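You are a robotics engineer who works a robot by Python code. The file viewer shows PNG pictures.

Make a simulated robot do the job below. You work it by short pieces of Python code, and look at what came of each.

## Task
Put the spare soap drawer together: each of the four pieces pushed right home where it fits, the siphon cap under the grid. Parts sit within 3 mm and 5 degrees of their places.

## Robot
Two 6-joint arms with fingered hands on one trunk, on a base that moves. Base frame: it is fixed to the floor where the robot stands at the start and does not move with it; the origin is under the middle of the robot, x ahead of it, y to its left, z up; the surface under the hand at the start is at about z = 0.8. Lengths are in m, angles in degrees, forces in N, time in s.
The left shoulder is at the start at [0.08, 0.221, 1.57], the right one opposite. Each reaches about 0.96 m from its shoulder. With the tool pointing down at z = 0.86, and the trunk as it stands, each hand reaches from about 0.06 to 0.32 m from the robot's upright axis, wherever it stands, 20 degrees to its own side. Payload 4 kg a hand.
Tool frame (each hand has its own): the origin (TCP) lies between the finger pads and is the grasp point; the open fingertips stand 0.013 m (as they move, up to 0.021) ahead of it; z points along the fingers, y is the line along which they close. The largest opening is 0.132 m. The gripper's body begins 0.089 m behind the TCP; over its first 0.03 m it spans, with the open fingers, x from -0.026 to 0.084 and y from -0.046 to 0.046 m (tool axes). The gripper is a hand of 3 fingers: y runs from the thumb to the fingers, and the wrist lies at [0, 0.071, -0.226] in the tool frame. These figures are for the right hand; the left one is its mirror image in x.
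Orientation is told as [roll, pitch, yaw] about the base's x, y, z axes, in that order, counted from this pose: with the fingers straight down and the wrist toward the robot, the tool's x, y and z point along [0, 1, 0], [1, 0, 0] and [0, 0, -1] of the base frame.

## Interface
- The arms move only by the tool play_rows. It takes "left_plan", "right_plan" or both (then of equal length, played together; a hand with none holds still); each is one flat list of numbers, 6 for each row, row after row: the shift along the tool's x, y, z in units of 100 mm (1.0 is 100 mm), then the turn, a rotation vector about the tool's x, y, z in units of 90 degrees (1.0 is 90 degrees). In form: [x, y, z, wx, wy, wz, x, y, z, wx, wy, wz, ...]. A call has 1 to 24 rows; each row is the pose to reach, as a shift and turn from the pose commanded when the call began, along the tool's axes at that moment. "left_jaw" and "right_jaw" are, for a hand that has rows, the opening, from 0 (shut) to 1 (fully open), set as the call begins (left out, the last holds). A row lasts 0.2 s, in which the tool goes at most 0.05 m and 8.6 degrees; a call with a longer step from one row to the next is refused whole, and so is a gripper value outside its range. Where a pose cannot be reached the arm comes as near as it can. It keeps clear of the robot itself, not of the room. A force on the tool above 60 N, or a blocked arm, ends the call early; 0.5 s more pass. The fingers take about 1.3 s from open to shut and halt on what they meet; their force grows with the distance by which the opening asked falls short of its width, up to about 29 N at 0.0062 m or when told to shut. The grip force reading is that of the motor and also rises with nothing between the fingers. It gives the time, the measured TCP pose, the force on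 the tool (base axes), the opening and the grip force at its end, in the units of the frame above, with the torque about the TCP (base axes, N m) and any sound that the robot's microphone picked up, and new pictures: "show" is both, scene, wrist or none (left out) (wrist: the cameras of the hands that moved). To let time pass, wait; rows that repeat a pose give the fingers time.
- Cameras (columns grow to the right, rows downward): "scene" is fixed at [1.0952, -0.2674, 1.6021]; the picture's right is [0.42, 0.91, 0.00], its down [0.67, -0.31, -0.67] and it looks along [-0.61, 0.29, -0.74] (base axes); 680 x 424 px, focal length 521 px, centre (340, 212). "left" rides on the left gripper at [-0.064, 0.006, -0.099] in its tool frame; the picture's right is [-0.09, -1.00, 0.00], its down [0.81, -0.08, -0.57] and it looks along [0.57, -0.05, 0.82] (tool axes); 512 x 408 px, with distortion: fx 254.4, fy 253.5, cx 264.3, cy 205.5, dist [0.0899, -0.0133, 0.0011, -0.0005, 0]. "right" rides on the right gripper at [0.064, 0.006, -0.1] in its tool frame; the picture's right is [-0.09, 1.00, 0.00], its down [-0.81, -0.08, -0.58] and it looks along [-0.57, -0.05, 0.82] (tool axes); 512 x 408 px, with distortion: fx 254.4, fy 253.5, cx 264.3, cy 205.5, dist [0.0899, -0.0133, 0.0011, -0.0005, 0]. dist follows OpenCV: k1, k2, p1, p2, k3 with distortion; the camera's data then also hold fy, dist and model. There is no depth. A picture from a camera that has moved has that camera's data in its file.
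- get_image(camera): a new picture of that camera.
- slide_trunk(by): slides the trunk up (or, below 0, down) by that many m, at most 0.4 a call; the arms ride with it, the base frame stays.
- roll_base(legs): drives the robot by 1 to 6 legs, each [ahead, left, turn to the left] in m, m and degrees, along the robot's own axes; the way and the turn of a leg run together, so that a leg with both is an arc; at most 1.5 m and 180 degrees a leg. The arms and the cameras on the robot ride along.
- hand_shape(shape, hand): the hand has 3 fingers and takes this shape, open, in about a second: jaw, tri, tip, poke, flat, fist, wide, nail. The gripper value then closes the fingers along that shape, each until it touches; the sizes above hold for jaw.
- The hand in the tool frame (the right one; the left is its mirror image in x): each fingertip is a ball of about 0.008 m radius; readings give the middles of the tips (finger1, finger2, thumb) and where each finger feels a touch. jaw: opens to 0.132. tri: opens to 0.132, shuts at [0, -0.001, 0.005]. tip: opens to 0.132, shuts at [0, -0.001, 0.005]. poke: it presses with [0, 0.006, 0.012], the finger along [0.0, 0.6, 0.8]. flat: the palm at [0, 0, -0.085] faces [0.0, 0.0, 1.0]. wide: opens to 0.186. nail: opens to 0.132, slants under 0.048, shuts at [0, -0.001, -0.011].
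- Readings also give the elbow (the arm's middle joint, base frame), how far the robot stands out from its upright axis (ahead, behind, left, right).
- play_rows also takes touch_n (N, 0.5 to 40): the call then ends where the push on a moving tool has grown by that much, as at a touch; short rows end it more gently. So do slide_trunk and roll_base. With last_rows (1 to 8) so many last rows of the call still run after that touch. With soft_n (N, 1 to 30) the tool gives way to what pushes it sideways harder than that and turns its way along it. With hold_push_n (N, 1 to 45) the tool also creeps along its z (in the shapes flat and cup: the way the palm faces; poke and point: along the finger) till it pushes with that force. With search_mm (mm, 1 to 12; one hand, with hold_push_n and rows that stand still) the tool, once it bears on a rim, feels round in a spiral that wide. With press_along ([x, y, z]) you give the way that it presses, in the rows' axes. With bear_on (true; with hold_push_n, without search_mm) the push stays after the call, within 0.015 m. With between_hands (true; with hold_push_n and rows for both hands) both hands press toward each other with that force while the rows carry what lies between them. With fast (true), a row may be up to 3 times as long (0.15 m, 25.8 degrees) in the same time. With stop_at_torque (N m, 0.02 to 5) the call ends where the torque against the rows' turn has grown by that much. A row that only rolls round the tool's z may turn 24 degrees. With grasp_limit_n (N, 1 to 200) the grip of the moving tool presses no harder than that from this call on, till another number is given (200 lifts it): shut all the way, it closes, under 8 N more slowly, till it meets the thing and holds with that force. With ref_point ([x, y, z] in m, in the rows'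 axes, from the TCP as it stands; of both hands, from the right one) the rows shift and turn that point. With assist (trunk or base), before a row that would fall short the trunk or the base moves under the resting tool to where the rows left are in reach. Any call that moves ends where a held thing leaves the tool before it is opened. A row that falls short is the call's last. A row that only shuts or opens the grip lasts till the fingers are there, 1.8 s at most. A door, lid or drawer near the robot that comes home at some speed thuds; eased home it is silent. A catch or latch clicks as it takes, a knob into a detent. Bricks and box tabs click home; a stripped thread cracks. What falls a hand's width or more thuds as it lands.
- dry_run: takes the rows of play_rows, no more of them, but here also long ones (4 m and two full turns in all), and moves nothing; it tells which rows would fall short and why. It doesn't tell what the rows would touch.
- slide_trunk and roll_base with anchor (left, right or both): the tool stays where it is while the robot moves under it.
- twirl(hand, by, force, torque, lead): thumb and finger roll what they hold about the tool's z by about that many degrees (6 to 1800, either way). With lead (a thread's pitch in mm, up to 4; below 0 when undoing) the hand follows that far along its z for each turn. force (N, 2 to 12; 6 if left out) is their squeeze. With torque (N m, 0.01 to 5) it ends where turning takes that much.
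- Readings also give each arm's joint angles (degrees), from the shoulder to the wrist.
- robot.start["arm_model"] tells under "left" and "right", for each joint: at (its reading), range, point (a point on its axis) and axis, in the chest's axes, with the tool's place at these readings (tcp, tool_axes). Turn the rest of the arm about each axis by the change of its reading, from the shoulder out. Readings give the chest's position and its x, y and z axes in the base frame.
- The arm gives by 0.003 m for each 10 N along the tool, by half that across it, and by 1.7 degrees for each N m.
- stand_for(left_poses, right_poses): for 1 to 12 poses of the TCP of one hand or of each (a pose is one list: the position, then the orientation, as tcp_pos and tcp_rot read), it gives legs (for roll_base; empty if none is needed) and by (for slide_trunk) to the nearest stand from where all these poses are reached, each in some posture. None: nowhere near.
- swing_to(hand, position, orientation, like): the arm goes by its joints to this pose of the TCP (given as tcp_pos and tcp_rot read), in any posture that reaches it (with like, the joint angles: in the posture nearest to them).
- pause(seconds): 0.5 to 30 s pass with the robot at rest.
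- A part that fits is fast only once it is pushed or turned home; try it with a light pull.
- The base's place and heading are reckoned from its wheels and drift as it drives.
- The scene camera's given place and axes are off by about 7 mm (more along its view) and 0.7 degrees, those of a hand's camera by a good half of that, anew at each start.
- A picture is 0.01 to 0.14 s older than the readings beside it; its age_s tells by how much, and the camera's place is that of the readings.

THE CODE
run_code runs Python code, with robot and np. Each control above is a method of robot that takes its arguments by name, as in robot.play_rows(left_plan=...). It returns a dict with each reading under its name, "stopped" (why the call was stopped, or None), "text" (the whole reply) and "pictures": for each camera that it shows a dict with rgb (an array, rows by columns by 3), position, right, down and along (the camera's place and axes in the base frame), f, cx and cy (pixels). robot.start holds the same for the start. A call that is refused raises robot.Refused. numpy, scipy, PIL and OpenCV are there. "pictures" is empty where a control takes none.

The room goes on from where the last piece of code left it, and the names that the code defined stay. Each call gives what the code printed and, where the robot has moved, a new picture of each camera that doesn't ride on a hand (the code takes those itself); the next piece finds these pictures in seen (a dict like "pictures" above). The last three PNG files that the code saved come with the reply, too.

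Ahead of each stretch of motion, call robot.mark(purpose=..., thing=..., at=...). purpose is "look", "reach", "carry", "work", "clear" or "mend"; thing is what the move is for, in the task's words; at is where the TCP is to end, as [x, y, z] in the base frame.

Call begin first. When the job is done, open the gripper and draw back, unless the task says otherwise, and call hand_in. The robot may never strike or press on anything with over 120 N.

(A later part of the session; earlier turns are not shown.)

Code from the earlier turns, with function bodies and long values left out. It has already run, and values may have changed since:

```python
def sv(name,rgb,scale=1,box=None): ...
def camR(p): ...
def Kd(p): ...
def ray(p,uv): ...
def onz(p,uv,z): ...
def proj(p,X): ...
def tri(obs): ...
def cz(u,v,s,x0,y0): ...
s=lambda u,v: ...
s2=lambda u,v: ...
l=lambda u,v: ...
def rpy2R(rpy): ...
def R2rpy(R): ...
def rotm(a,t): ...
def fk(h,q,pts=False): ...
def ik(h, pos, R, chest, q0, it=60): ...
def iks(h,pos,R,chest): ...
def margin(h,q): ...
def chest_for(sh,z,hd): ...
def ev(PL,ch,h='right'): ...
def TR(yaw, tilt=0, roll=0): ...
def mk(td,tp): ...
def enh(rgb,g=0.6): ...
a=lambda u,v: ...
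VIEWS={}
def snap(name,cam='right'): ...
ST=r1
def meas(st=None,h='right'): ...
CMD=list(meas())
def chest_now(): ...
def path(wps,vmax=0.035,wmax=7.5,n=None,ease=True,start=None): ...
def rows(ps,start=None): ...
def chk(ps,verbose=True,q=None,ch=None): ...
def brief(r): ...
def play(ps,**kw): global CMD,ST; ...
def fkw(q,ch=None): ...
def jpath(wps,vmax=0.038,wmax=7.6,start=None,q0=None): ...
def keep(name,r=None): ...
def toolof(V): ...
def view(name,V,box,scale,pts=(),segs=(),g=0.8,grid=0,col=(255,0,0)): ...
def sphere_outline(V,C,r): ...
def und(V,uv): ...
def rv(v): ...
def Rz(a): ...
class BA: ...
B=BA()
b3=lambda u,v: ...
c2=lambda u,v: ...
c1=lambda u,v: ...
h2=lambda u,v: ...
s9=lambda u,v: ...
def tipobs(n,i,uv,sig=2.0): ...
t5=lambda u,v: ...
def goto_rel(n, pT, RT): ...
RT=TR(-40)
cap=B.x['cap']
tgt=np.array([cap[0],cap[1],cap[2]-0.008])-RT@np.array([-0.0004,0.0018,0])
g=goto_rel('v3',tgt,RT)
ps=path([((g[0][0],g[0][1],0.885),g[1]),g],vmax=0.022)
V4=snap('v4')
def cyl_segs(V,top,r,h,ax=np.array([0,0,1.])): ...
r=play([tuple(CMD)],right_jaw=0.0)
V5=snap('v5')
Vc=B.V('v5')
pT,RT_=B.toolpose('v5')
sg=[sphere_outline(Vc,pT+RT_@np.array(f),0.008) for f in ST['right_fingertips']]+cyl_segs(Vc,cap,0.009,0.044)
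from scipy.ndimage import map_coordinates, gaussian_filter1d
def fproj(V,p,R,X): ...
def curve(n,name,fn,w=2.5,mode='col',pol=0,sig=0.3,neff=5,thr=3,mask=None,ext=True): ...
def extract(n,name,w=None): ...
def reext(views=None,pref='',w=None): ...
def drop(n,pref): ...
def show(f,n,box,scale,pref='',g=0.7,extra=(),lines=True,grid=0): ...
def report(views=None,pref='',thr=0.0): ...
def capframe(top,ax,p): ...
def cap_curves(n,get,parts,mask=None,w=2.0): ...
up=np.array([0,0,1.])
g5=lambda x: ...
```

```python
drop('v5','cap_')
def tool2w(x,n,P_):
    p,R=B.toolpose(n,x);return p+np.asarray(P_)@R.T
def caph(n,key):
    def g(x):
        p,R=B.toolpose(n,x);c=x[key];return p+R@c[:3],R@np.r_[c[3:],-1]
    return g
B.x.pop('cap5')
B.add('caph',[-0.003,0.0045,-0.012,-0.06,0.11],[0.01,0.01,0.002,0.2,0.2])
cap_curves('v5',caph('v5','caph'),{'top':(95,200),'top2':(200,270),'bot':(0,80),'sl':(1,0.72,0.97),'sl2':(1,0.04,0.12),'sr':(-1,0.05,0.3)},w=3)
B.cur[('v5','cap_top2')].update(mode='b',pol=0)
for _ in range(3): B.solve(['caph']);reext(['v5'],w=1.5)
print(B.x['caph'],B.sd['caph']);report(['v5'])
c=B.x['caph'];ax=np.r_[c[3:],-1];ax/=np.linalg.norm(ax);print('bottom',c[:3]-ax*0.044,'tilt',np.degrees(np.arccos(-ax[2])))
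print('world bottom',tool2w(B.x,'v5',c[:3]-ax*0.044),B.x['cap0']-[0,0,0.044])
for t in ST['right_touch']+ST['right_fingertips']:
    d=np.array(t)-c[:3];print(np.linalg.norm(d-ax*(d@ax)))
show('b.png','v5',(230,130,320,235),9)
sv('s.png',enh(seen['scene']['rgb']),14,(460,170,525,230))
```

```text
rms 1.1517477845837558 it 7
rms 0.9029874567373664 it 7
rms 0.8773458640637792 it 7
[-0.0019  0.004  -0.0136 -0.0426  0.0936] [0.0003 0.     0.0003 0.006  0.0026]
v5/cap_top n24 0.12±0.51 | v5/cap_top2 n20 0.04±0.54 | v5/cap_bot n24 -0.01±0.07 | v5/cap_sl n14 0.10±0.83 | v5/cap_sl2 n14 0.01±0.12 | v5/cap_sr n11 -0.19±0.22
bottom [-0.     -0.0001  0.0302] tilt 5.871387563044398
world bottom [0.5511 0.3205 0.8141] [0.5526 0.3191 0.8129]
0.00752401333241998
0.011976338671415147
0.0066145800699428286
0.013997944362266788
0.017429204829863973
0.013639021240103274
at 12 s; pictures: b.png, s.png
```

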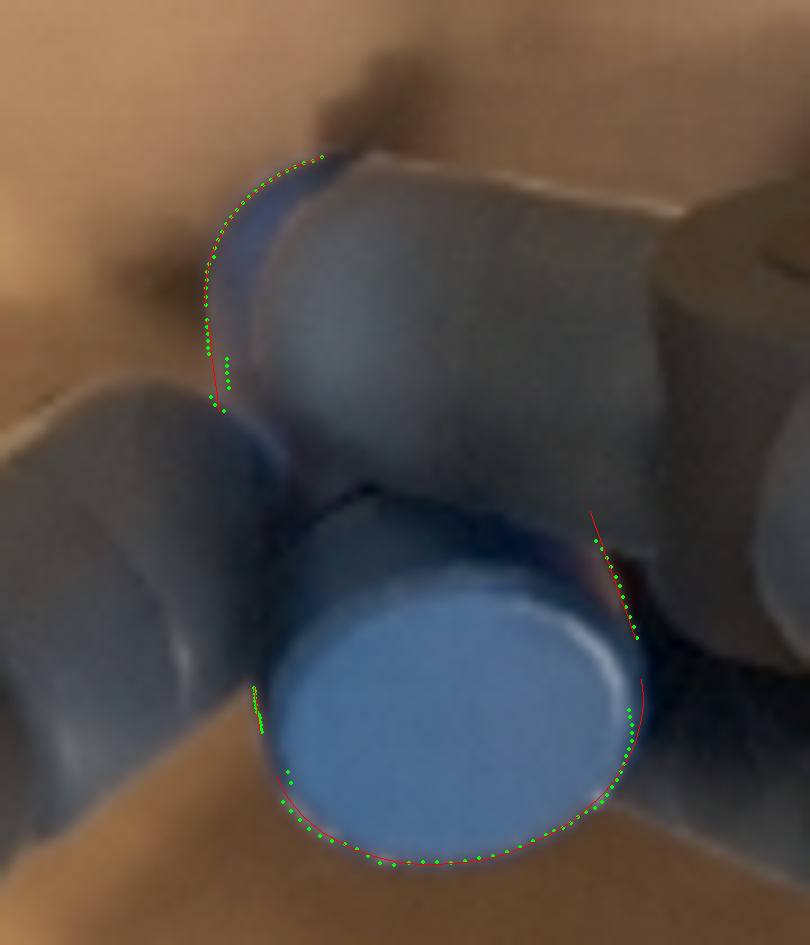

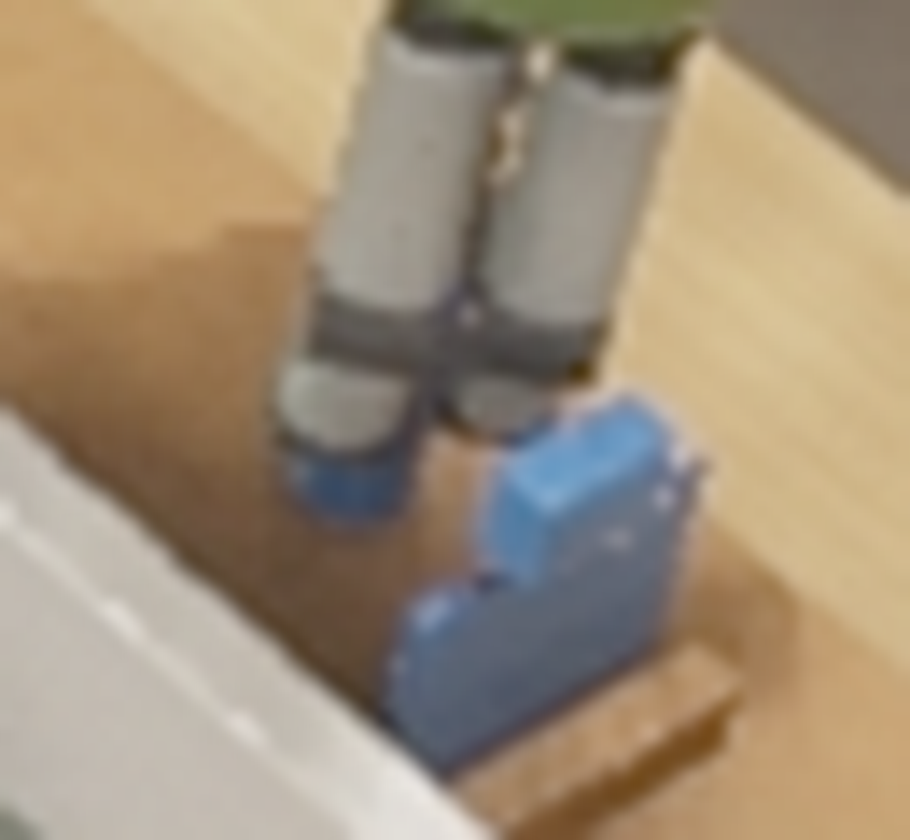

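```python
def upright(yaw,ax):
    R=TR(yaw);a=R@(ax/np.linalg.norm(ax));v=np.cross(a,up);return rv(v/np.linalg.norm(v)*np.arcsin(np.linalg.norm(v)))@R
Rcap=upright(-82,ax);print(R2rpy(Rcap))
OFF=CMD[0]-B.toolpose('v5')[0];print(OFF)
p0=CMD[0].copy()
hov=np.array([0.70,-0.175,0.925])+OFF
ps=path([(p0+[0,0,0.05],CMD[1]),(p0+[0.005,-0.03,0.10],TR(-44)),((0.60,0.16,0.95),TR(-60,3)),((0.67,-0.06,0.94),upright(-76,ax)),(hov,Rcap)],vmax=0.04)
chk(ps);print(len(ps))
print(robot.dry_run(right_plan=rows(ps))['text'])
```

```text
[ -2.4408  -5.3416 -81.8861]
[0.0022 0.0033 0.0001]
[0.5535 0.3237 0.8626] [  0.   0. -40.] [  1.  22.  55.  41. -81.  81.] 
[0.5535 0.3237 0.8948] [  0.   0. -40.] [  1.  20.  63.  40. -86.  85.] 
[0.5562 0.3069 0.9348] [  0.   0. -43.] [  3.  17.  75.  40. -92.  92.] 
[0.5618 0.2797 0.946 ] [  0.  -0. -46.] [  5.  13.  82.  40. -93.  94.] 
[0.5723 0.2444 0.9482] [  1.  -0. -51.] [  9.   9.  88.  40. -94.  95.] 
[0.5856 0.2041 0.9495] [  2.  -0. -55.] [ 15.   6.  93.  40. -95.  95.] 
[0.5987 0.1642 0.95  ] [  3.  -0. -59.] [ 20.   3.  96.  40. -95.  94.] 
[0.6104 0.1273 0.9497] [  2.  -1. -62.] [ 25.   2.  98.  40. -97.  93.] 
[0.6223 0.0904 0.9487] [  1.  -2. -65.] [  30.    1.   98.   39. -100.   91.] 
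[0.6342 0.0535 0.9471] [  0.  -2. -68.] [  36.    1.   98.   38. -102.   90.] 
[0.6461 0.0166 0.9451] [ -1.  -3. -70.] [  41.    2.   97.   37. -104.   88.] 
[ 0.6578 -0.0203  0.9428] [ -2.  -4. -73.] [  46.    3.   96.   36. -105.   86.] 
[ 0.6692 -0.0572  0.9402] [ -2.  -5. -76.] [  50.    5.   93.   34. -107.   84.] 
[ 0.6801 -0.0941  0.9367] [ -2.  -5. -78.] [  55.    6.   91.   34. -108.   81.] 
[ 0.6908 -0.1311  0.9316] [ -2.  -5. -80.] [  60.    8.   87.   33. -108.   78.] 
[ 0.6986 -0.1588  0.9272] [ -2.  -5. -81.] [  64.   10.   84.   33. -108.   75.] 
[ 0.7022 -0.1717  0.9251] [ -2.  -5. -82.] [  65.   11.   82.   32. -108.   74.] 
17
every row is in reach
right fingertips at the last pose, as now bent (base frame): [[0.714, -0.176, 0.925], [0.691, -0.192, 0.924], [0.7, -0.164, 0.925]]
at 12 s; pictures: scene
```

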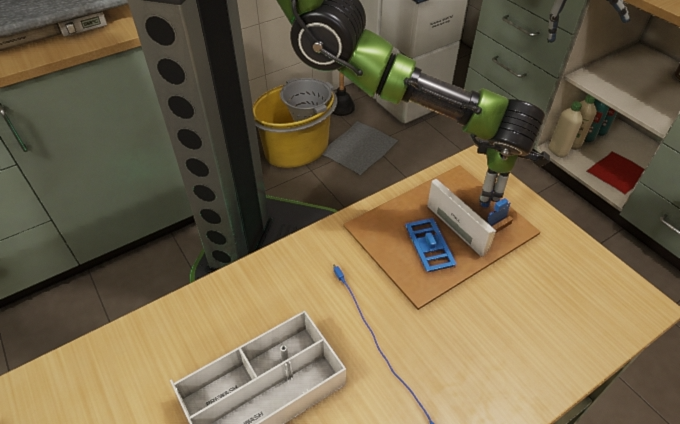

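```python
robot.mark(purpose='carry',thing='siphon cap',at=[0.70,-0.18,0.845])
r=play(ps)
V6=snap('v6');B.addview('v6');print(ST['right_fingertips'],ST.get('right_touch'),toolof(V6)[0],R2rpy(toolof(V6)[1]),CMD[0])
sv('a.png',enh(V6['rgb'],0.8),2.4)
view('b.png',V6,(230,110,320,235),9)
```

```text
{'stopped': None, 'time_s': 17.1, 'right_tcp_pos': [0.7028, -0.1743, 0.9264], 'right_tcp_rot': [-2.7, -5.5, -81.8], 'right_wrist_force': [-0.5, 0.0, -0.8], 'right_moment': [-0.02, -0.03, 0.04], 'right_finger_gap': 0.0059, 'right_gripper_force': 18.2, 'right_joint angles': [65.5, 11.4, 0.0, 83.1, 32.3, -108.8, 74.3]}
{'right_touch': [None, [-0.0097, 0.0091, 0.0046], [-0.0022, -0.0061, 0.0036]], "right joints allow a turn about the tool's z of": [100.0, -10.0]}
[[0.0126, -0.0041, -0.0014], [-0.0119, 0.0147, 0.0052], [0.0002, -0.0116, 0.0039]] [None, [-0.0097, 0.0091, 0.0046], [-0.0022, -0.0061, 0.0036]] [ 0.7006 -0.1744  0.9268] [ -2.6659  -5.4986 -81.7915] [ 0.7022 -0.1717  0.9251]
at 17 s; pictures: scene, a.png, b.png
```

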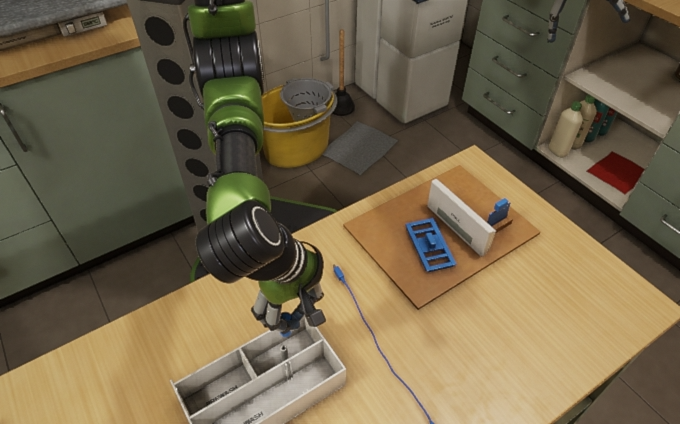

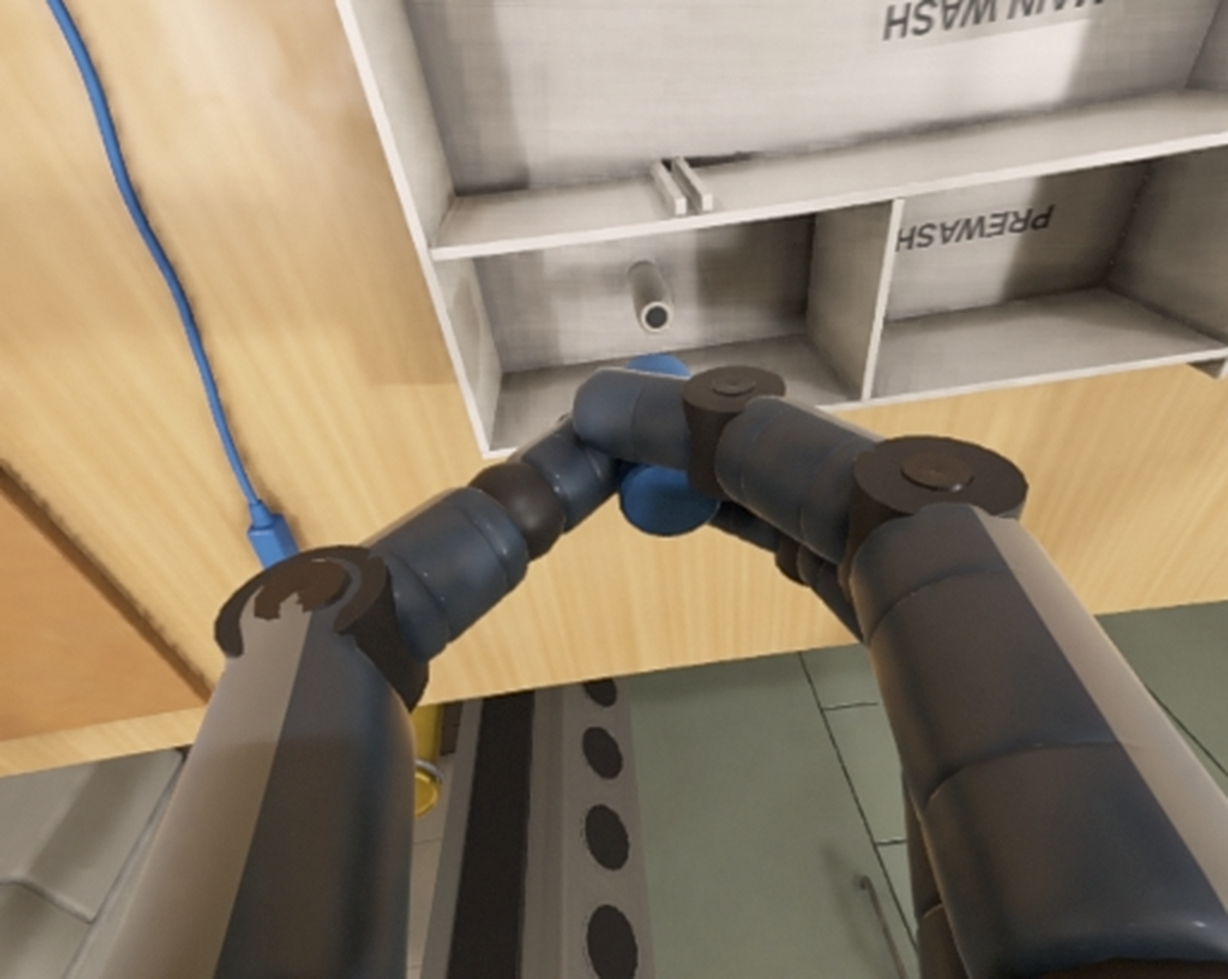

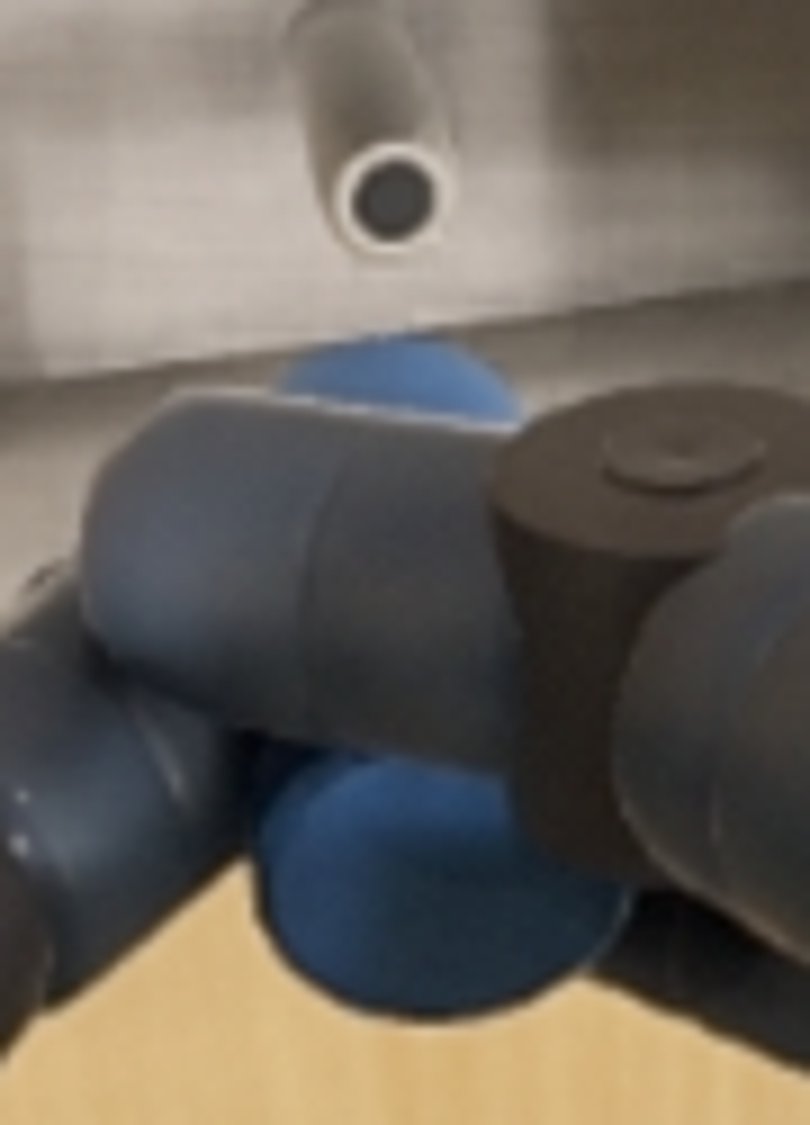

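```python
view('a.png',V6,(135,0,330,200),6,g=1.3,grid=20)
view('b.png',V6,(320,0,512,200),6,g=1.3,grid=20)
S6=seen['scene'];VIEWS['s6']=S6
view('c.png',S6,(235,280,350,395),10,g=0.7,grid=20)
```

```text
at 17 s; pictures: a.png, b.png, c.png
```

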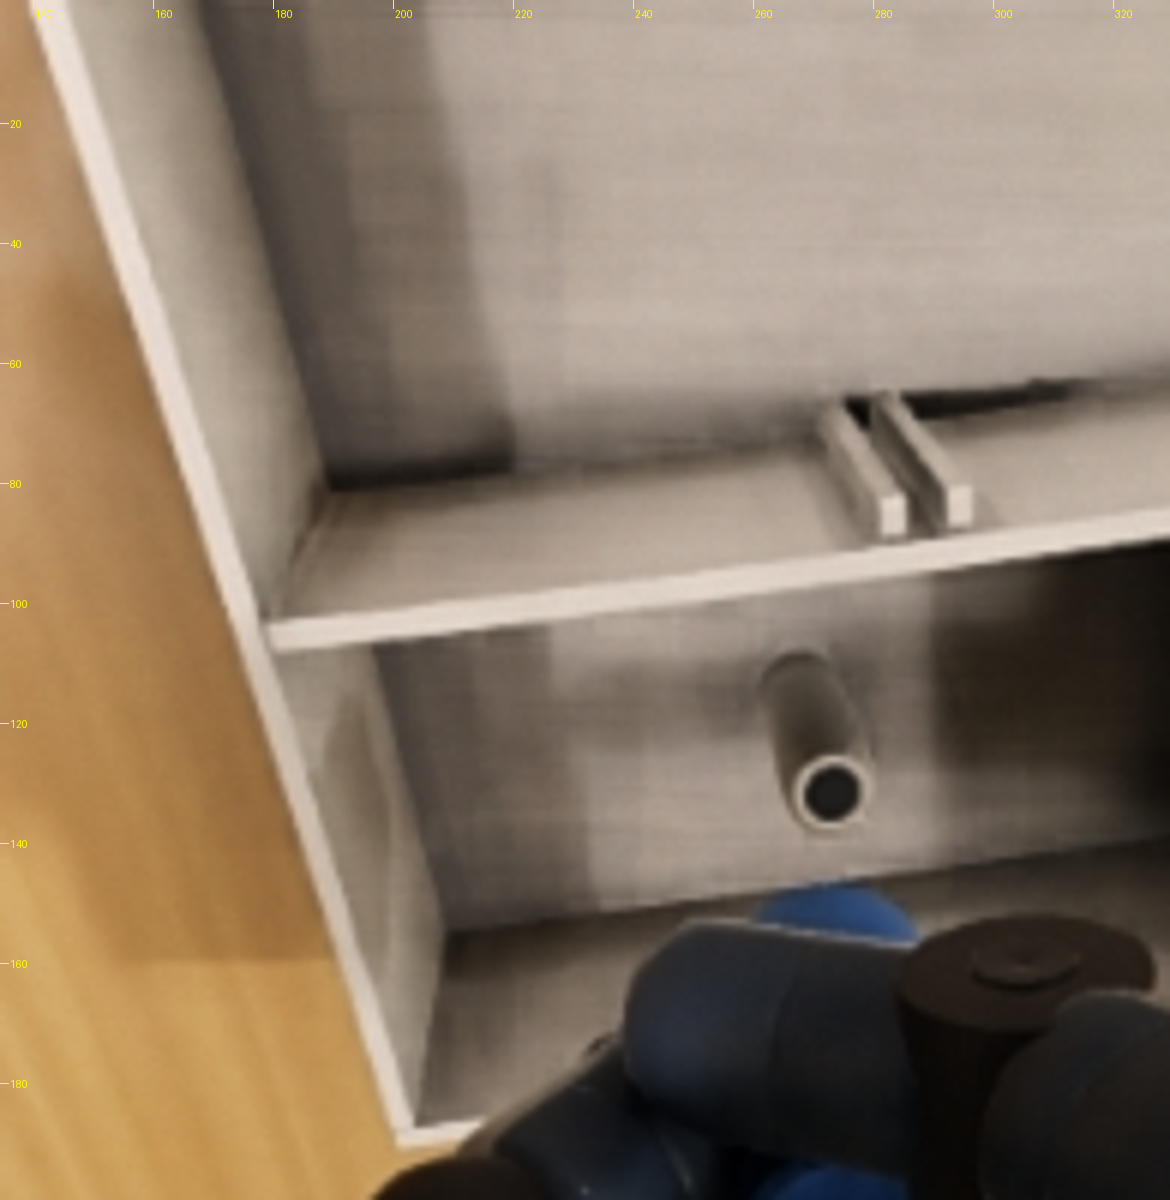

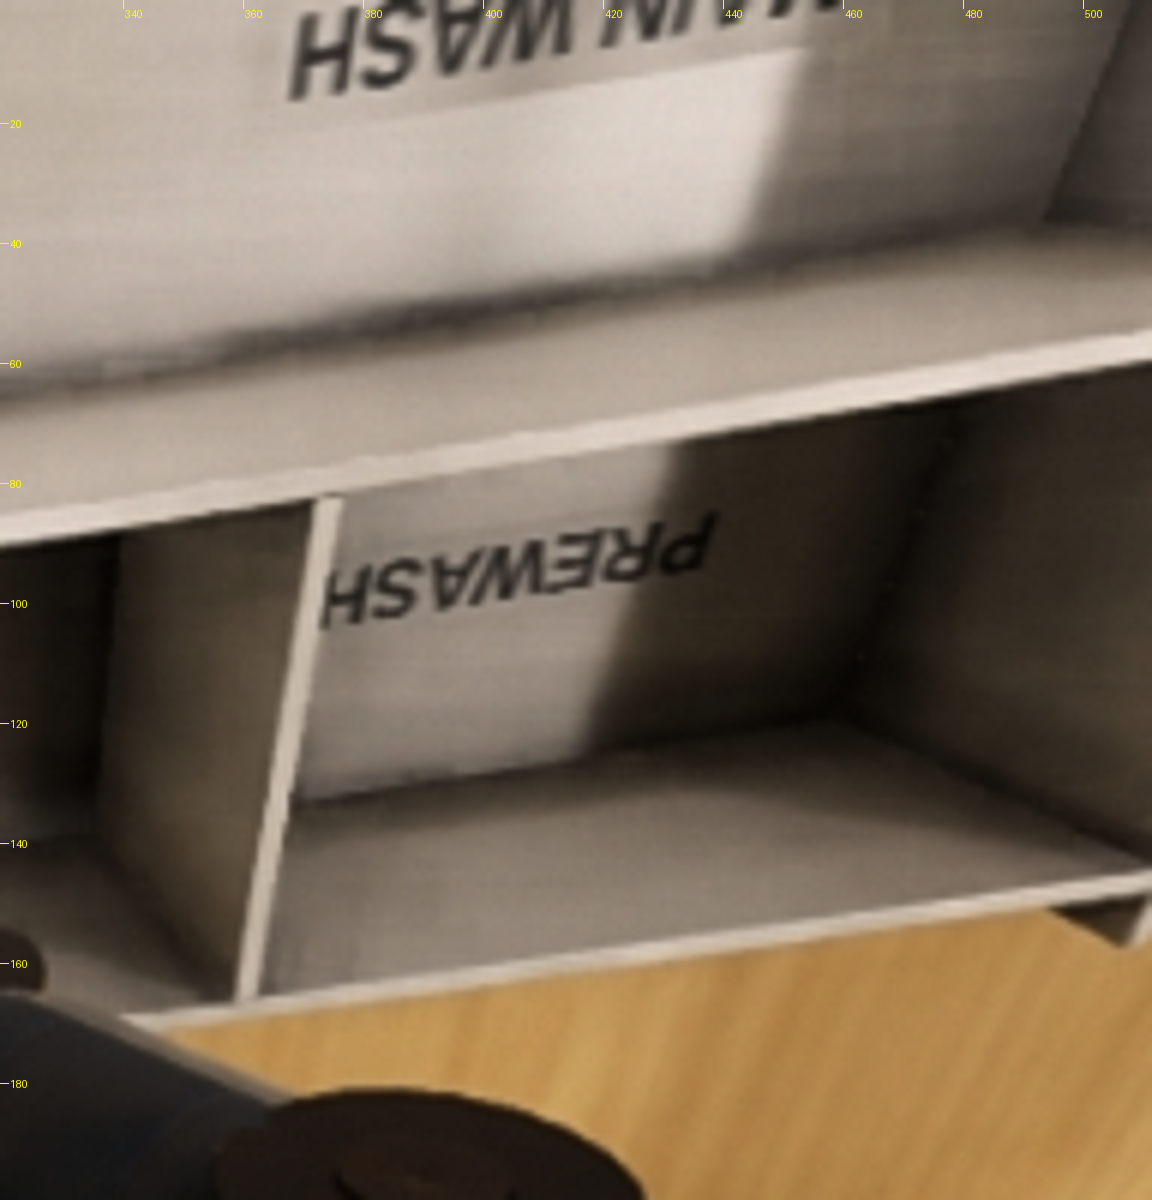

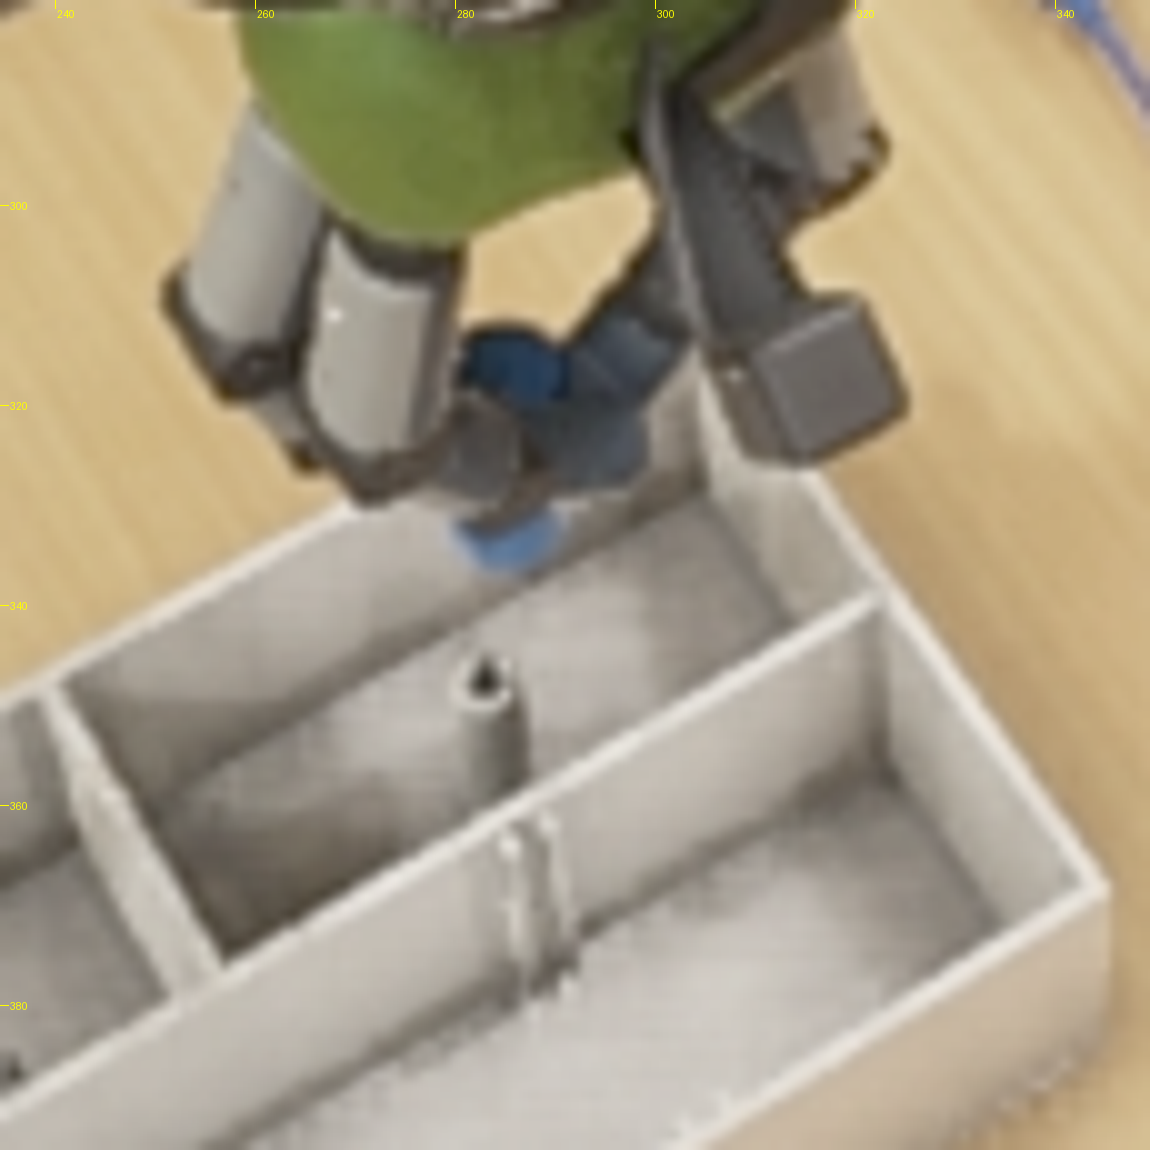

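```python
B.add('dr',[0.7215,-0.1225,np.radians(8.3)])
DP=dict(zt=0.866,zf=0.811,zp=0.85,zr=0.862,aN=-0.0595,aF=0.0595,aP=-0.03,fN=-0.07,fF=0.07,bC=-0.116,bF=-0.22,bP=-0.056,bS=-0.06,t=0.0025,tf=0.0025,rt=0.0025,rg=0.004,rd=0.004,ro=0.005,ri=0.003,zb=0.808)
for k,v in DP.items(): B.add('D'+k,v,0.01 if abs(v)>0.01 else 0.002)
DKEY={}
def dW(x,n,P_):
    d=x[DKEY.get(n,'dr')];return np.asarray(P_,float)@Rz(d[2]).T+[d[0],d[1],0]
class G:
    def __init__(s,x,pre='D'): s.x=x;s.pre=pre
    def __getattr__(s,k): return s.x[s.pre+k][0]
def dpt(n,name,uv,f,sig=0.6): B.point(n,'dp_'+name,uv,sig,fn=lambda x:dW(x,n,f(G(x))))
def dseg(n,name,f,t0=0.05,t1=0.95,N=24,**kw):
    tt=np.linspace(t0,t1,N)[:,None]
    def fn(x,p):
        A,C=f(G(x));A=np.array(A);C=np.array(C);return dW(x,n,A+(C-A)*tt)
    curve(n,'d_'+name,fn,**kw)
DPT={'backL':lambda g:(g.aN,0,g.zt),'backR':lambda g:(g.aF,0,g.zt),'mid':lambda g:(0,0,g.zt),'post':lambda g:(g.aP,g.bP,g.zp),'crossL':lambda g:(g.aN,g.bC,g.zt),'crossM':lambda g:(0,g.bC,g.zt),
 'flL':lambda g:(g.fN,g.bF,g.zt),'flR':lambda g:(g.fF,g.bF,g.zt),'midF':lambda g:(0,g.bF,g.zt),'frL':lambda g:(g.aN,g.bF,g.zt),'frR':lambda g:(g.aF,g.bF,g.zt),
 'rib1':lambda g:(g.t/2+g.rd/2,g.bS+g.rg/2+g.rt/2,g.zr),'rib2':lambda g:(g.t/2+g.rd/2,g.bS-g.rg/2-g.rt/2,g.zr),
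 'rib3':lambda g:(g.aF-g.t/2-g.rd/2,g.bS+g.rg/2+g.rt/2,g.zr),'rib4':lambda g:(g.aF-g.t/2-g.rd/2,g.bS-g.rg/2-g.rt/2,g.zr),
 'flN':lambda g:(g.aN+g.t/2,-g.t/2,g.zf),'flM':lambda g:(g.t/2,-g.t/2,g.zf),'botR':lambda g:(g.aF+g.t/2,g.t/2,g.zb)}
rr=lambda u,v:cz(u,v,6,235,60);ss5=lambda u,v:cz(u,v,5,160,290);a6=lambda u,v:cz(u,v,6,135,0);b6=lambda u,v:cz(u,v,6,320,0);c10=lambda u,v:cz(u,v,10,235,280)
for k,uv in dict(backL=(128,300),backR=(770,125),mid=(438,230),post=(327,510),crossL=(262,802),crossM=(503,752),flL=(307,1120),flR=(820,1040),midF=(555,1080),frL=(338,1116),frR=(785,1044),rib1=(491,528),rib2=(496,557),rib3=(752,470),rib4=(753,499),botR=(692,70)).items(): dpt('r0',k,rr(*uv),DPT[k])
for k,uv in dict(backL=(722,108),mid=(815,248),crossL=(400,290),crossM=(480,438),flL=(55,452),midF=(150,637)).items(): dpt('s1',k,ss5(*uv),DPT[k])
for k,uv in dict(backR=(1102,886),post=(485,680),rib1=(549,824),rib2=(510,846)).items(): dpt('s1',k,c10(*uv),DPT[k])
for k,uv in dict(backL=(406,1140),mid=(257,639),post=(831,792),rib1=(892,514),rib2=(958,505),flN=(445,932),flM=(329,490)).items(): dpt('v6',k,a6(*uv),DPT[k],0.5)
for k,uv in dict(crossL=(246,1007),crossM=(331,482),flL=(1133,944)).items(): dpt('v6',k,b6(*uv),DPT[k],0.5)
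B.solve(it=12)
def pD(): print({k:round(B.x['D'+k][0]*1000,1) for k in DP},B.x['dr'],np.degrees(B.x['dr'][2]))
pD();print(B.x['mount'],B.x['odo'],B.x['d_v6'])
print({k:v.round(1) for k,v in B.r.items() if np.abs(v).max()>1.5 and k not in B.cur})
```

```text
rms 0.7278797103775673 it 10
{'zt': np.float64(863.4), 'zf': np.float64(810.4), 'zp': np.float64(845.9), 'zr': np.float64(860.6), 'aN': np.float64(-58.9), 'aF': np.float64(60.0), 'aP': np.float64(-29.4), 'fN': np.float64(-67.5), 'fF': np.float64(68.7), 'bC': np.float64(-117.2), 'bF': np.float64(-224.7), 'bP': np.float64(-56.9), 'bS': np.float64(-66.7), 't': np.float64(2.9), 'tf': np.float64(2.5), 'rt': np.float64(2.5), 'rg': np.float64(4.0), 'rd': np.float64(4.3), 'ro': np.float64(5.0), 'ri': np.float64(3.0), 'zb': np.float64(804.2)} [ 0.7193 -0.1256  0.1448] 8.294631891072747
[-0.0015 -0.0027  0.0001  0.0004 -0.0049  0.0011] [ 0.0016 -0.0002 -0.0022] [ 0.0001  0.0003  0.0001  0.0001 -0.0001  0.0002]
{('v2', 'm1'): array([ 1.6, -0.4]), ('r0', 'dp_backR'): array([0.6, 2. ]), ('s1', 'dp_crossM'): array([1.9, 0.6]), ('v6', 'dp_mid'): array([-1.6,  0.2])}
at 17 s; pictures: none, as the robot has not moved
```

```python
WALLS={'N':lambda g,o:((g.aN+o*g.t/2,0,g.zt),(g.aN+o*g.t/2,g.bF,g.zt)),'M':lambda g,o:((o*g.t/2,0,g.zt),(o*g.t/2,g.bF,g.zt)),'F':lambda g,o:((g.aF+o*g.t/2,0,g.zt),(g.aF+o*g.t/2,g.bF,g.zt)),
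 'B':lambda g,o:((g.aN,o*g.t/2,g.zt),(g.aF,o*g.t/2,g.zt)),'C':lambda g,o:((g.aN,g.bC+o*g.t/2,g.zt),(0,g.bC+o*g.t/2,g.zt)),'Fl':lambda g,o:((g.fN,g.bF+o*g.tf/2,g.zt),(g.fF,g.bF+o*g.tf/2,g.zt))}
for i,(sd_,a0) in enumerate([(1,0),(-1,0),(1,1),(-1,1)]):
    def f(g,o,sd_=sd_,a0=a0):
        b=g.bS+sd_*(g.rg+g.rt)/2+o*g.rt/2
        return ((g.t/2,b,g.zr),(g.t/2+g.rd,b,g.zr)) if a0==0 else ((g.aF-g.t/2-g.rd,b,g.zr),(g.aF-g.t/2,b,g.zr))
    WALLS['r%d'%(i+1)]=f
def polsign(n,A,C,Q):
    p,R=B.cam(n);uv=fproj(VIEWS[n],p,R,np.array([A+(C-A)*0.49,A+(C-A)*0.51,Q]));t=uv[1]-uv[0];return int(np.sign(np.array([-t[1],t[0]])@(uv[2]-uv[0])))
def wall(n,k,t0=0.03,t1=0.97,sides=(1,-1),ridge=False,tag='',N=30,w=1.5,**kw):
    f=WALLS[k]
    if ridge: return dseg(n,k+tag+'c',lambda g:f(g,0),t0,t1,N,mode='ridge',pol=1,w=w,thr=2,sig=0.4,**kw)
    for o in sides:
        g=G(B.x);A,C=[dW(B.x,n,P_) for P_ in f(g,o)];A0,C0=[dW(B.x,n,P_) for P_ in f(g,0)]
        A,C,A0,C0=A+(C-A)*t0,A+(C-A)*t1,A0+(C0-A0)*t0,A0+(C0-A0)*t1
        dseg(n,k+tag+('+' if o>0 else '-'),lambda g,o=o:f(g,o),t0,t1,N,mode='lum',pol=polsign(n,A,C,(A0+C0)/2),w=w,thr=2.5,**kw)
def post(n,which=('ri','ro'),t0=0,t1=350):
    t=np.radians(np.linspace(t0,t1,24))
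    for k in which:
        def fn(x,p,k=k):
            g=G(x);r_=getattr(g,k);return dW(x,n,np.c_[g.aP+r_*np.cos(t),g.bP+r_*np.sin(t),np.full(len(t),g.zp)])
        curve(n,'d_post'+k,fn,mode='lum',pol=1 if k=='ri' else -1,w=1.5,sig=0.25 if k=='ri' else 0.5)
wall('v6','M',0.02,0.8);wall('v6','B',0.03,0.9);wall('v6','C',0.08,0.92);wall('v6','N',0.47,0.95);post('v6')
wall('v6','r1',0.25,0.8,N=5,neff=2);wall('v6','r2',0.25,0.8,N=5,neff=2)
dseg('v6','flN',lambda g:((g.aN+g.t/2,0,g.zf),(g.aN+g.t/2,g.bC,g.zf)),0.05,0.45,mode='lum',w=2)
dseg('v6','flB',lambda g:((g.aN,-g.t/2,g.zf),(g.aF,-g.t/2,g.zf)),0.6,0.9,mode='lum',w=2)
for n in['r0','s1']:
    for k in['N','M','F','B','C','Fl']: wall(n,k,0.05,0.95,ridge=True)
B.obs.pop(('v6','dp_mid'));B.obs.pop(('s1','dp_crossM'))
for _ in range(2): B.solve();reext(pref='d_')
pD();print(B.x['mount'],B.x['odo'],B.x['d_v6']);report(['v6','r0','s1'])
show('a.png','v6',(135,0,330,200),6,g=1.2)
show('b.png','v6',(320,0,512,200),6,g=1.2)
show('c.png','r0',(235,60,395,260),6,g=1.2)
```

```text
rms 0.5029122629117352 it 7
rms 0.5032990003101748 it 7
{'zt': np.float64(861.8), 'zf': np.float64(808.1), 'zp': np.float64(844.4), 'zr': np.float64(859.1), 'aN': np.float64(-59.5), 'aF': np.float64(60.0), 'aP': np.float64(-29.8), 'fN': np.float64(-68.3), 'fF': np.float64(68.7), 'bC': np.float64(-118.3), 'bF': np.float64(-227.0), 'bP': np.float64(-57.6), 'bS': np.float64(-67.6), 't': np.float64(2.7), 'tf': np.float64(2.5), 'rt': np.float64(2.6), 'rg': np.float64(4.0), 'rd': np.float64(4.3), 'ro': np.float64(4.8), 'ri': np.float64(3.3), 'zb': np.float64(804.0)} [ 0.719  -0.1251  0.144 ] 8.24772876383746
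[-0.0016 -0.0027  0.0001  0.0004 -0.0044  0.002 ] [ 0.0013  0.0009 -0.0033] [ 0.0001  0.0003  0.0001  0.0005 -0.0001 -0.0002]
v6/d_M+ n30 -0.01±0.17 | v6/d_M- n30 -0.06±0.21 | v6/d_B+ n29 0.00±0.08 | v6/d_B- n29 0.04±0.17 | v6/d_C+ n30 -0.07±0.10 | v6/d_C- n30 0.04±0.13 | v6/d_N+ n29 0.09±0.08 | v6/d_N- n30 -0.04±0.15 | v6/d_postri n24 0.00±0.07 | v6/d_postro n24 0.01±0.20 | v6/d_r1+ n5 -0.02±0.11 | v6/d_r1- n5 -0.07±0.04 | v6/d_r2+ n5 -0.06±0.08 | v6/d_r2- n5 0.02±0.02 | v6/d_flN n24 -0.07±0.15 | v6/d_flB n22 -0.07±0.16 | r0/d_Nc n30 -0.04±0.11 | r0/d_Mc n30 0.11±0.12 | r0/d_Fc n30 -0.04±0.18 | r0/d_Bc n30 -0.02±0.11 | r0/d_Cc n30 0.02±0.06 | r0/d_Flc n30 -0.15±0.12 | s1/d_Nc n30 -0.06±0.04 | s1/d_Mc n30 -0.03±0.10 | s1/d_Fc n19 0.04±0.09 | s1/d_Bc n30 0.03±0.06 | s1/d_Cc n30 0.05±0.09 | s1/d_Flc n16 -0.20±0.28
at 17 s; pictures: a.png, b.png, c.png
```

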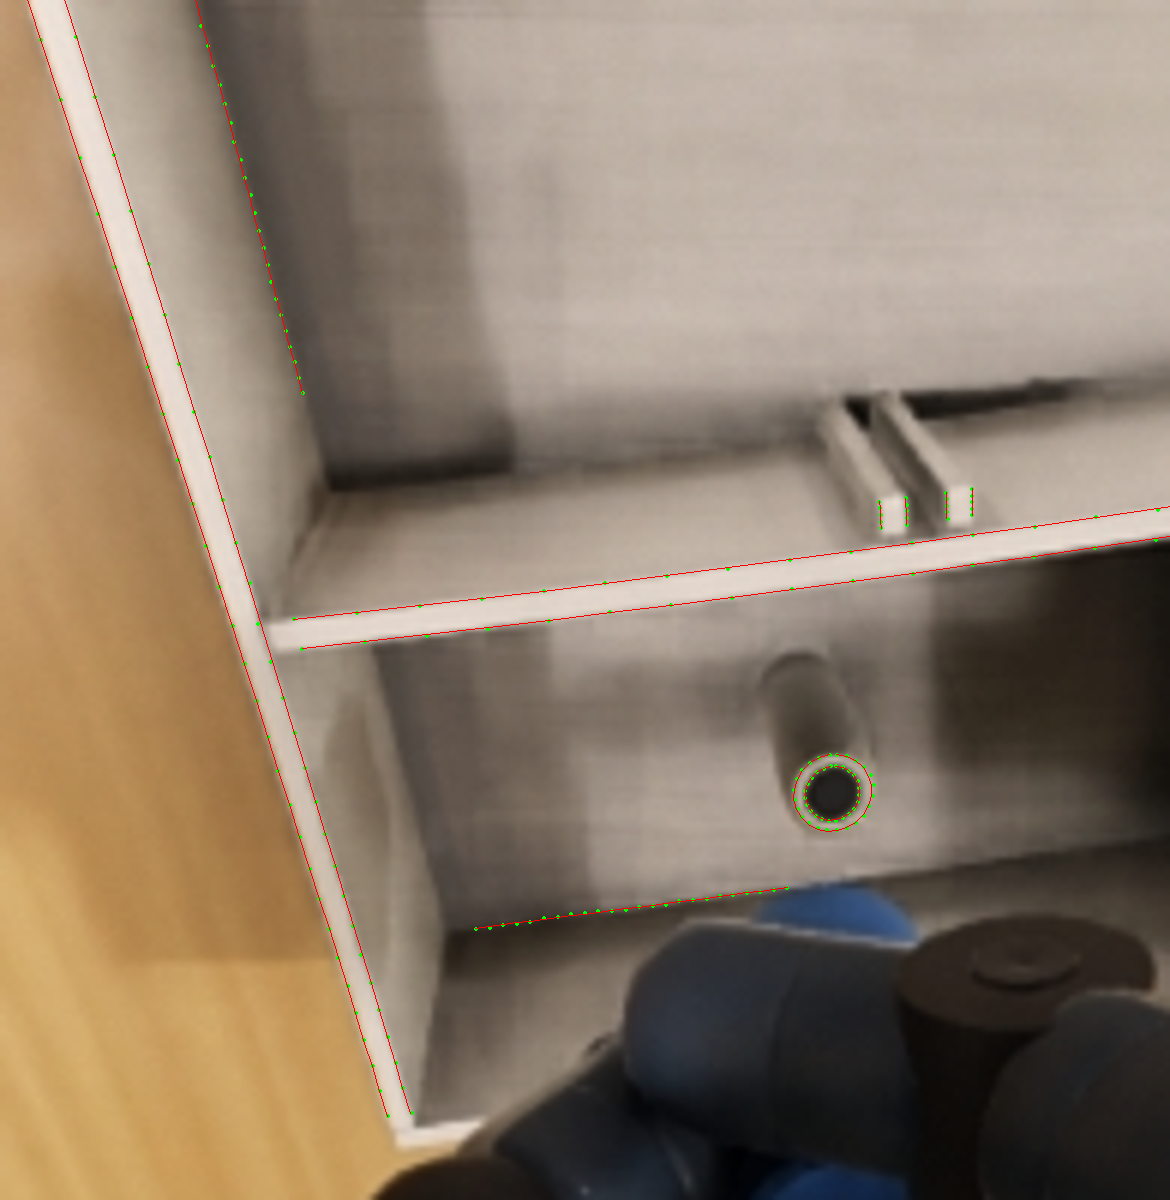

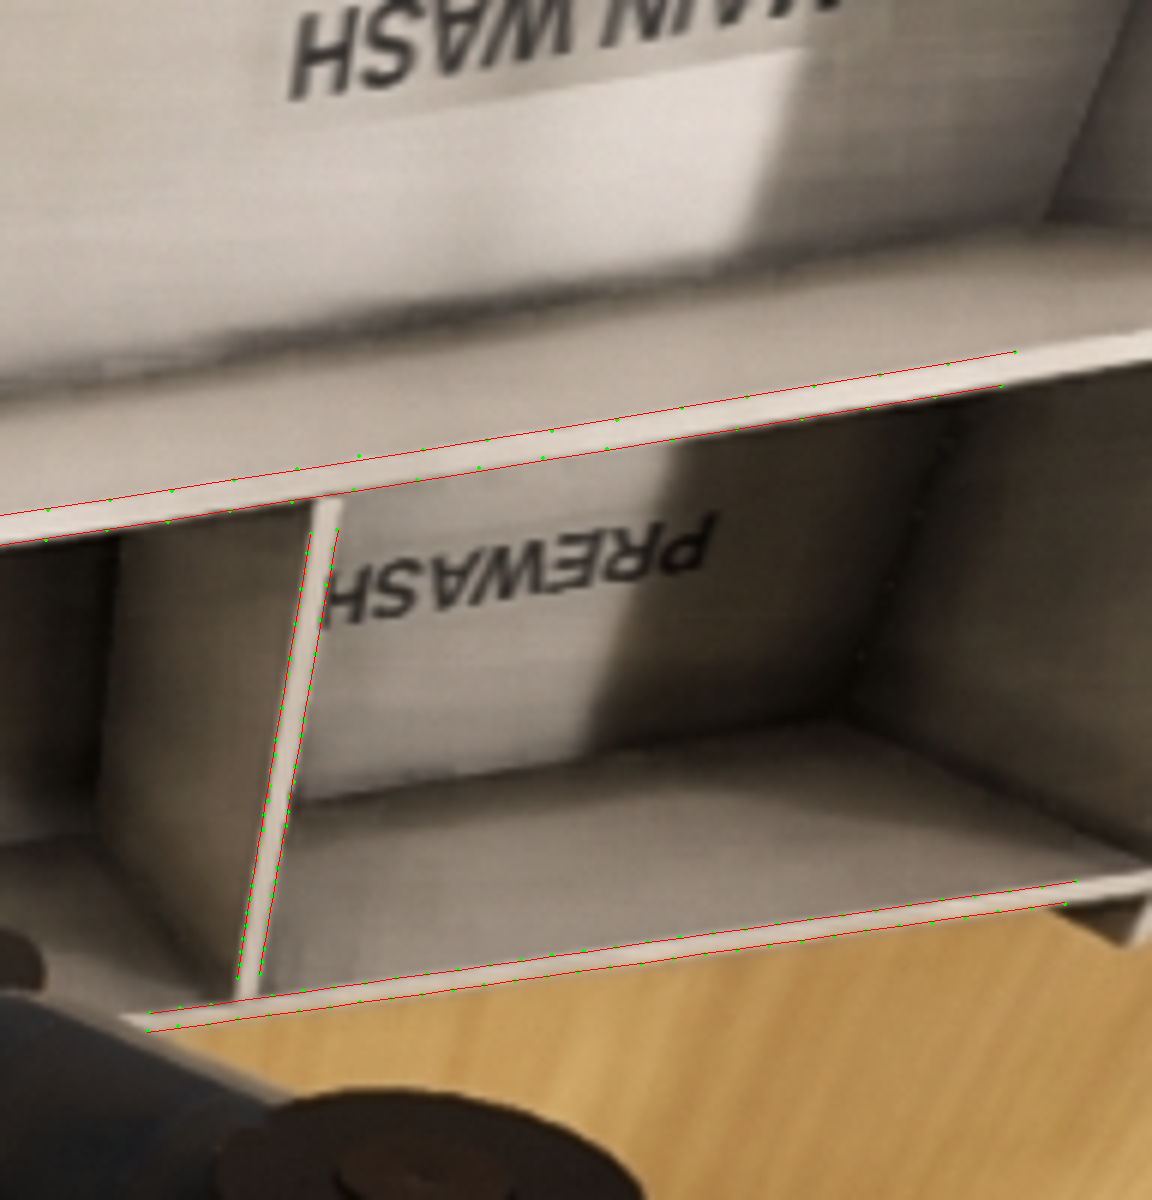

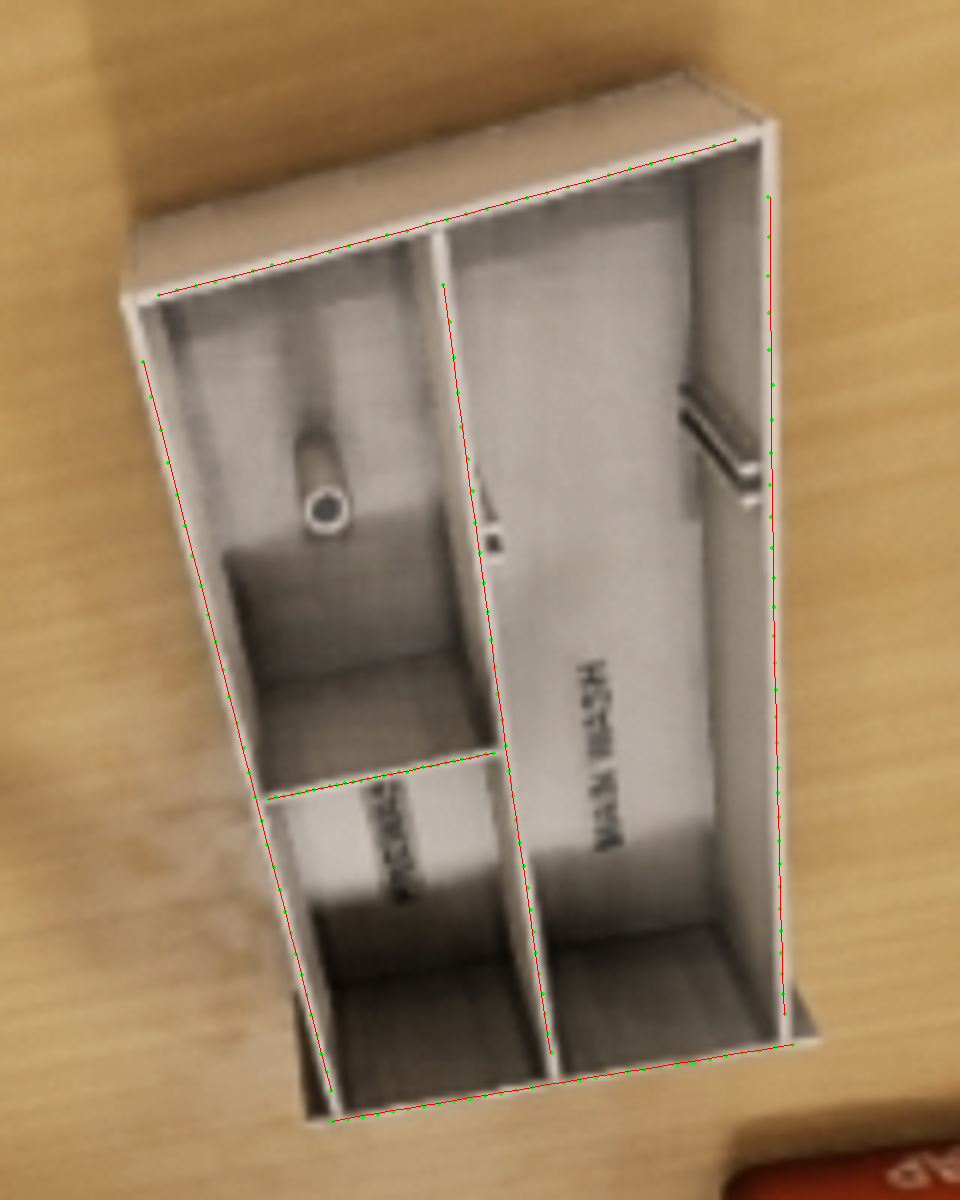

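```python
B.add('caph6',[-0.0015,0.003,-0.0136,-0.03,0.0],[0.01,0.01,0.002,0.2,0.2])
cap_curves('v6',caph('v6','caph6'),{'top':(85,215),'bot':(-55,45)},w=3)
B.cur[('v6','cap_bot')].update(mode='r',pol=0)
for _ in range(3): B.solve(['caph6']);reext(['v6'],'cap_',w=1.5)
print(B.x['caph6'],B.sd['caph6']);report(['v6'],'cap_')
def capinfo(key,n):
    c=B.x[key];ax=np.r_[c[3:],-1];ax/=np.linalg.norm(ax);bt=c[:3]-ax*B.x['capdim'][1];p,R=B.toolpose(n)
    g=G(B.x);pw=dW(B.x,n,(g.aP,g.bP,g.zp))
    print('top',c[:3],'bottom',bt,'axis world',R@ax,'bottom-post',p+R@bt-pw);return ax,bt,pw
ax6,bt6,pw=capinfo('caph6','v6')
top,axw=caph('v6','caph6')(B.x);axw=axw/np.linalg.norm(axw)
def circ(c,ax,r):
    a=np.cross(ax,[1,0.1,0]);a/=np.linalg.norm(a);b=np.cross(ax,a);t=np.linspace(0,2*np.pi,50);return c+r*(np.outer(np.cos(t),a)+np.outer(np.sin(t),b))
ex=[circ(top,axw,0.009),circ(top-axw*0.044,axw,0.0092)]
show('a.png','v6',(230,135,320,235),9,pref='cap_',extra=ex,g=0.6)
show('b.png','s6',(260,295,315,360),14,extra=ex,g=0.6)
```

```text
rms 1.6979701789362431 it 7
rms 0.8495636146214169 it 7
rms 0.7848613637480242 it 7
[ 0.0003  0.0035 -0.014   0.018   0.0674] [0.0015 0.0001 0.0016 0.0208 0.0056]
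v6/cap_top n24 -0.02±0.11 | v6/cap_bot n20 -0.01±0.57
top [ 0.0003  0.0035 -0.014 ] bottom [-0.0005  0.0006  0.0302] axis world [0.0597 0.0369 0.9975] bottom-post [0.0027 0.0087 0.0523]
at 17 s; pictures: a.png, b.png
```

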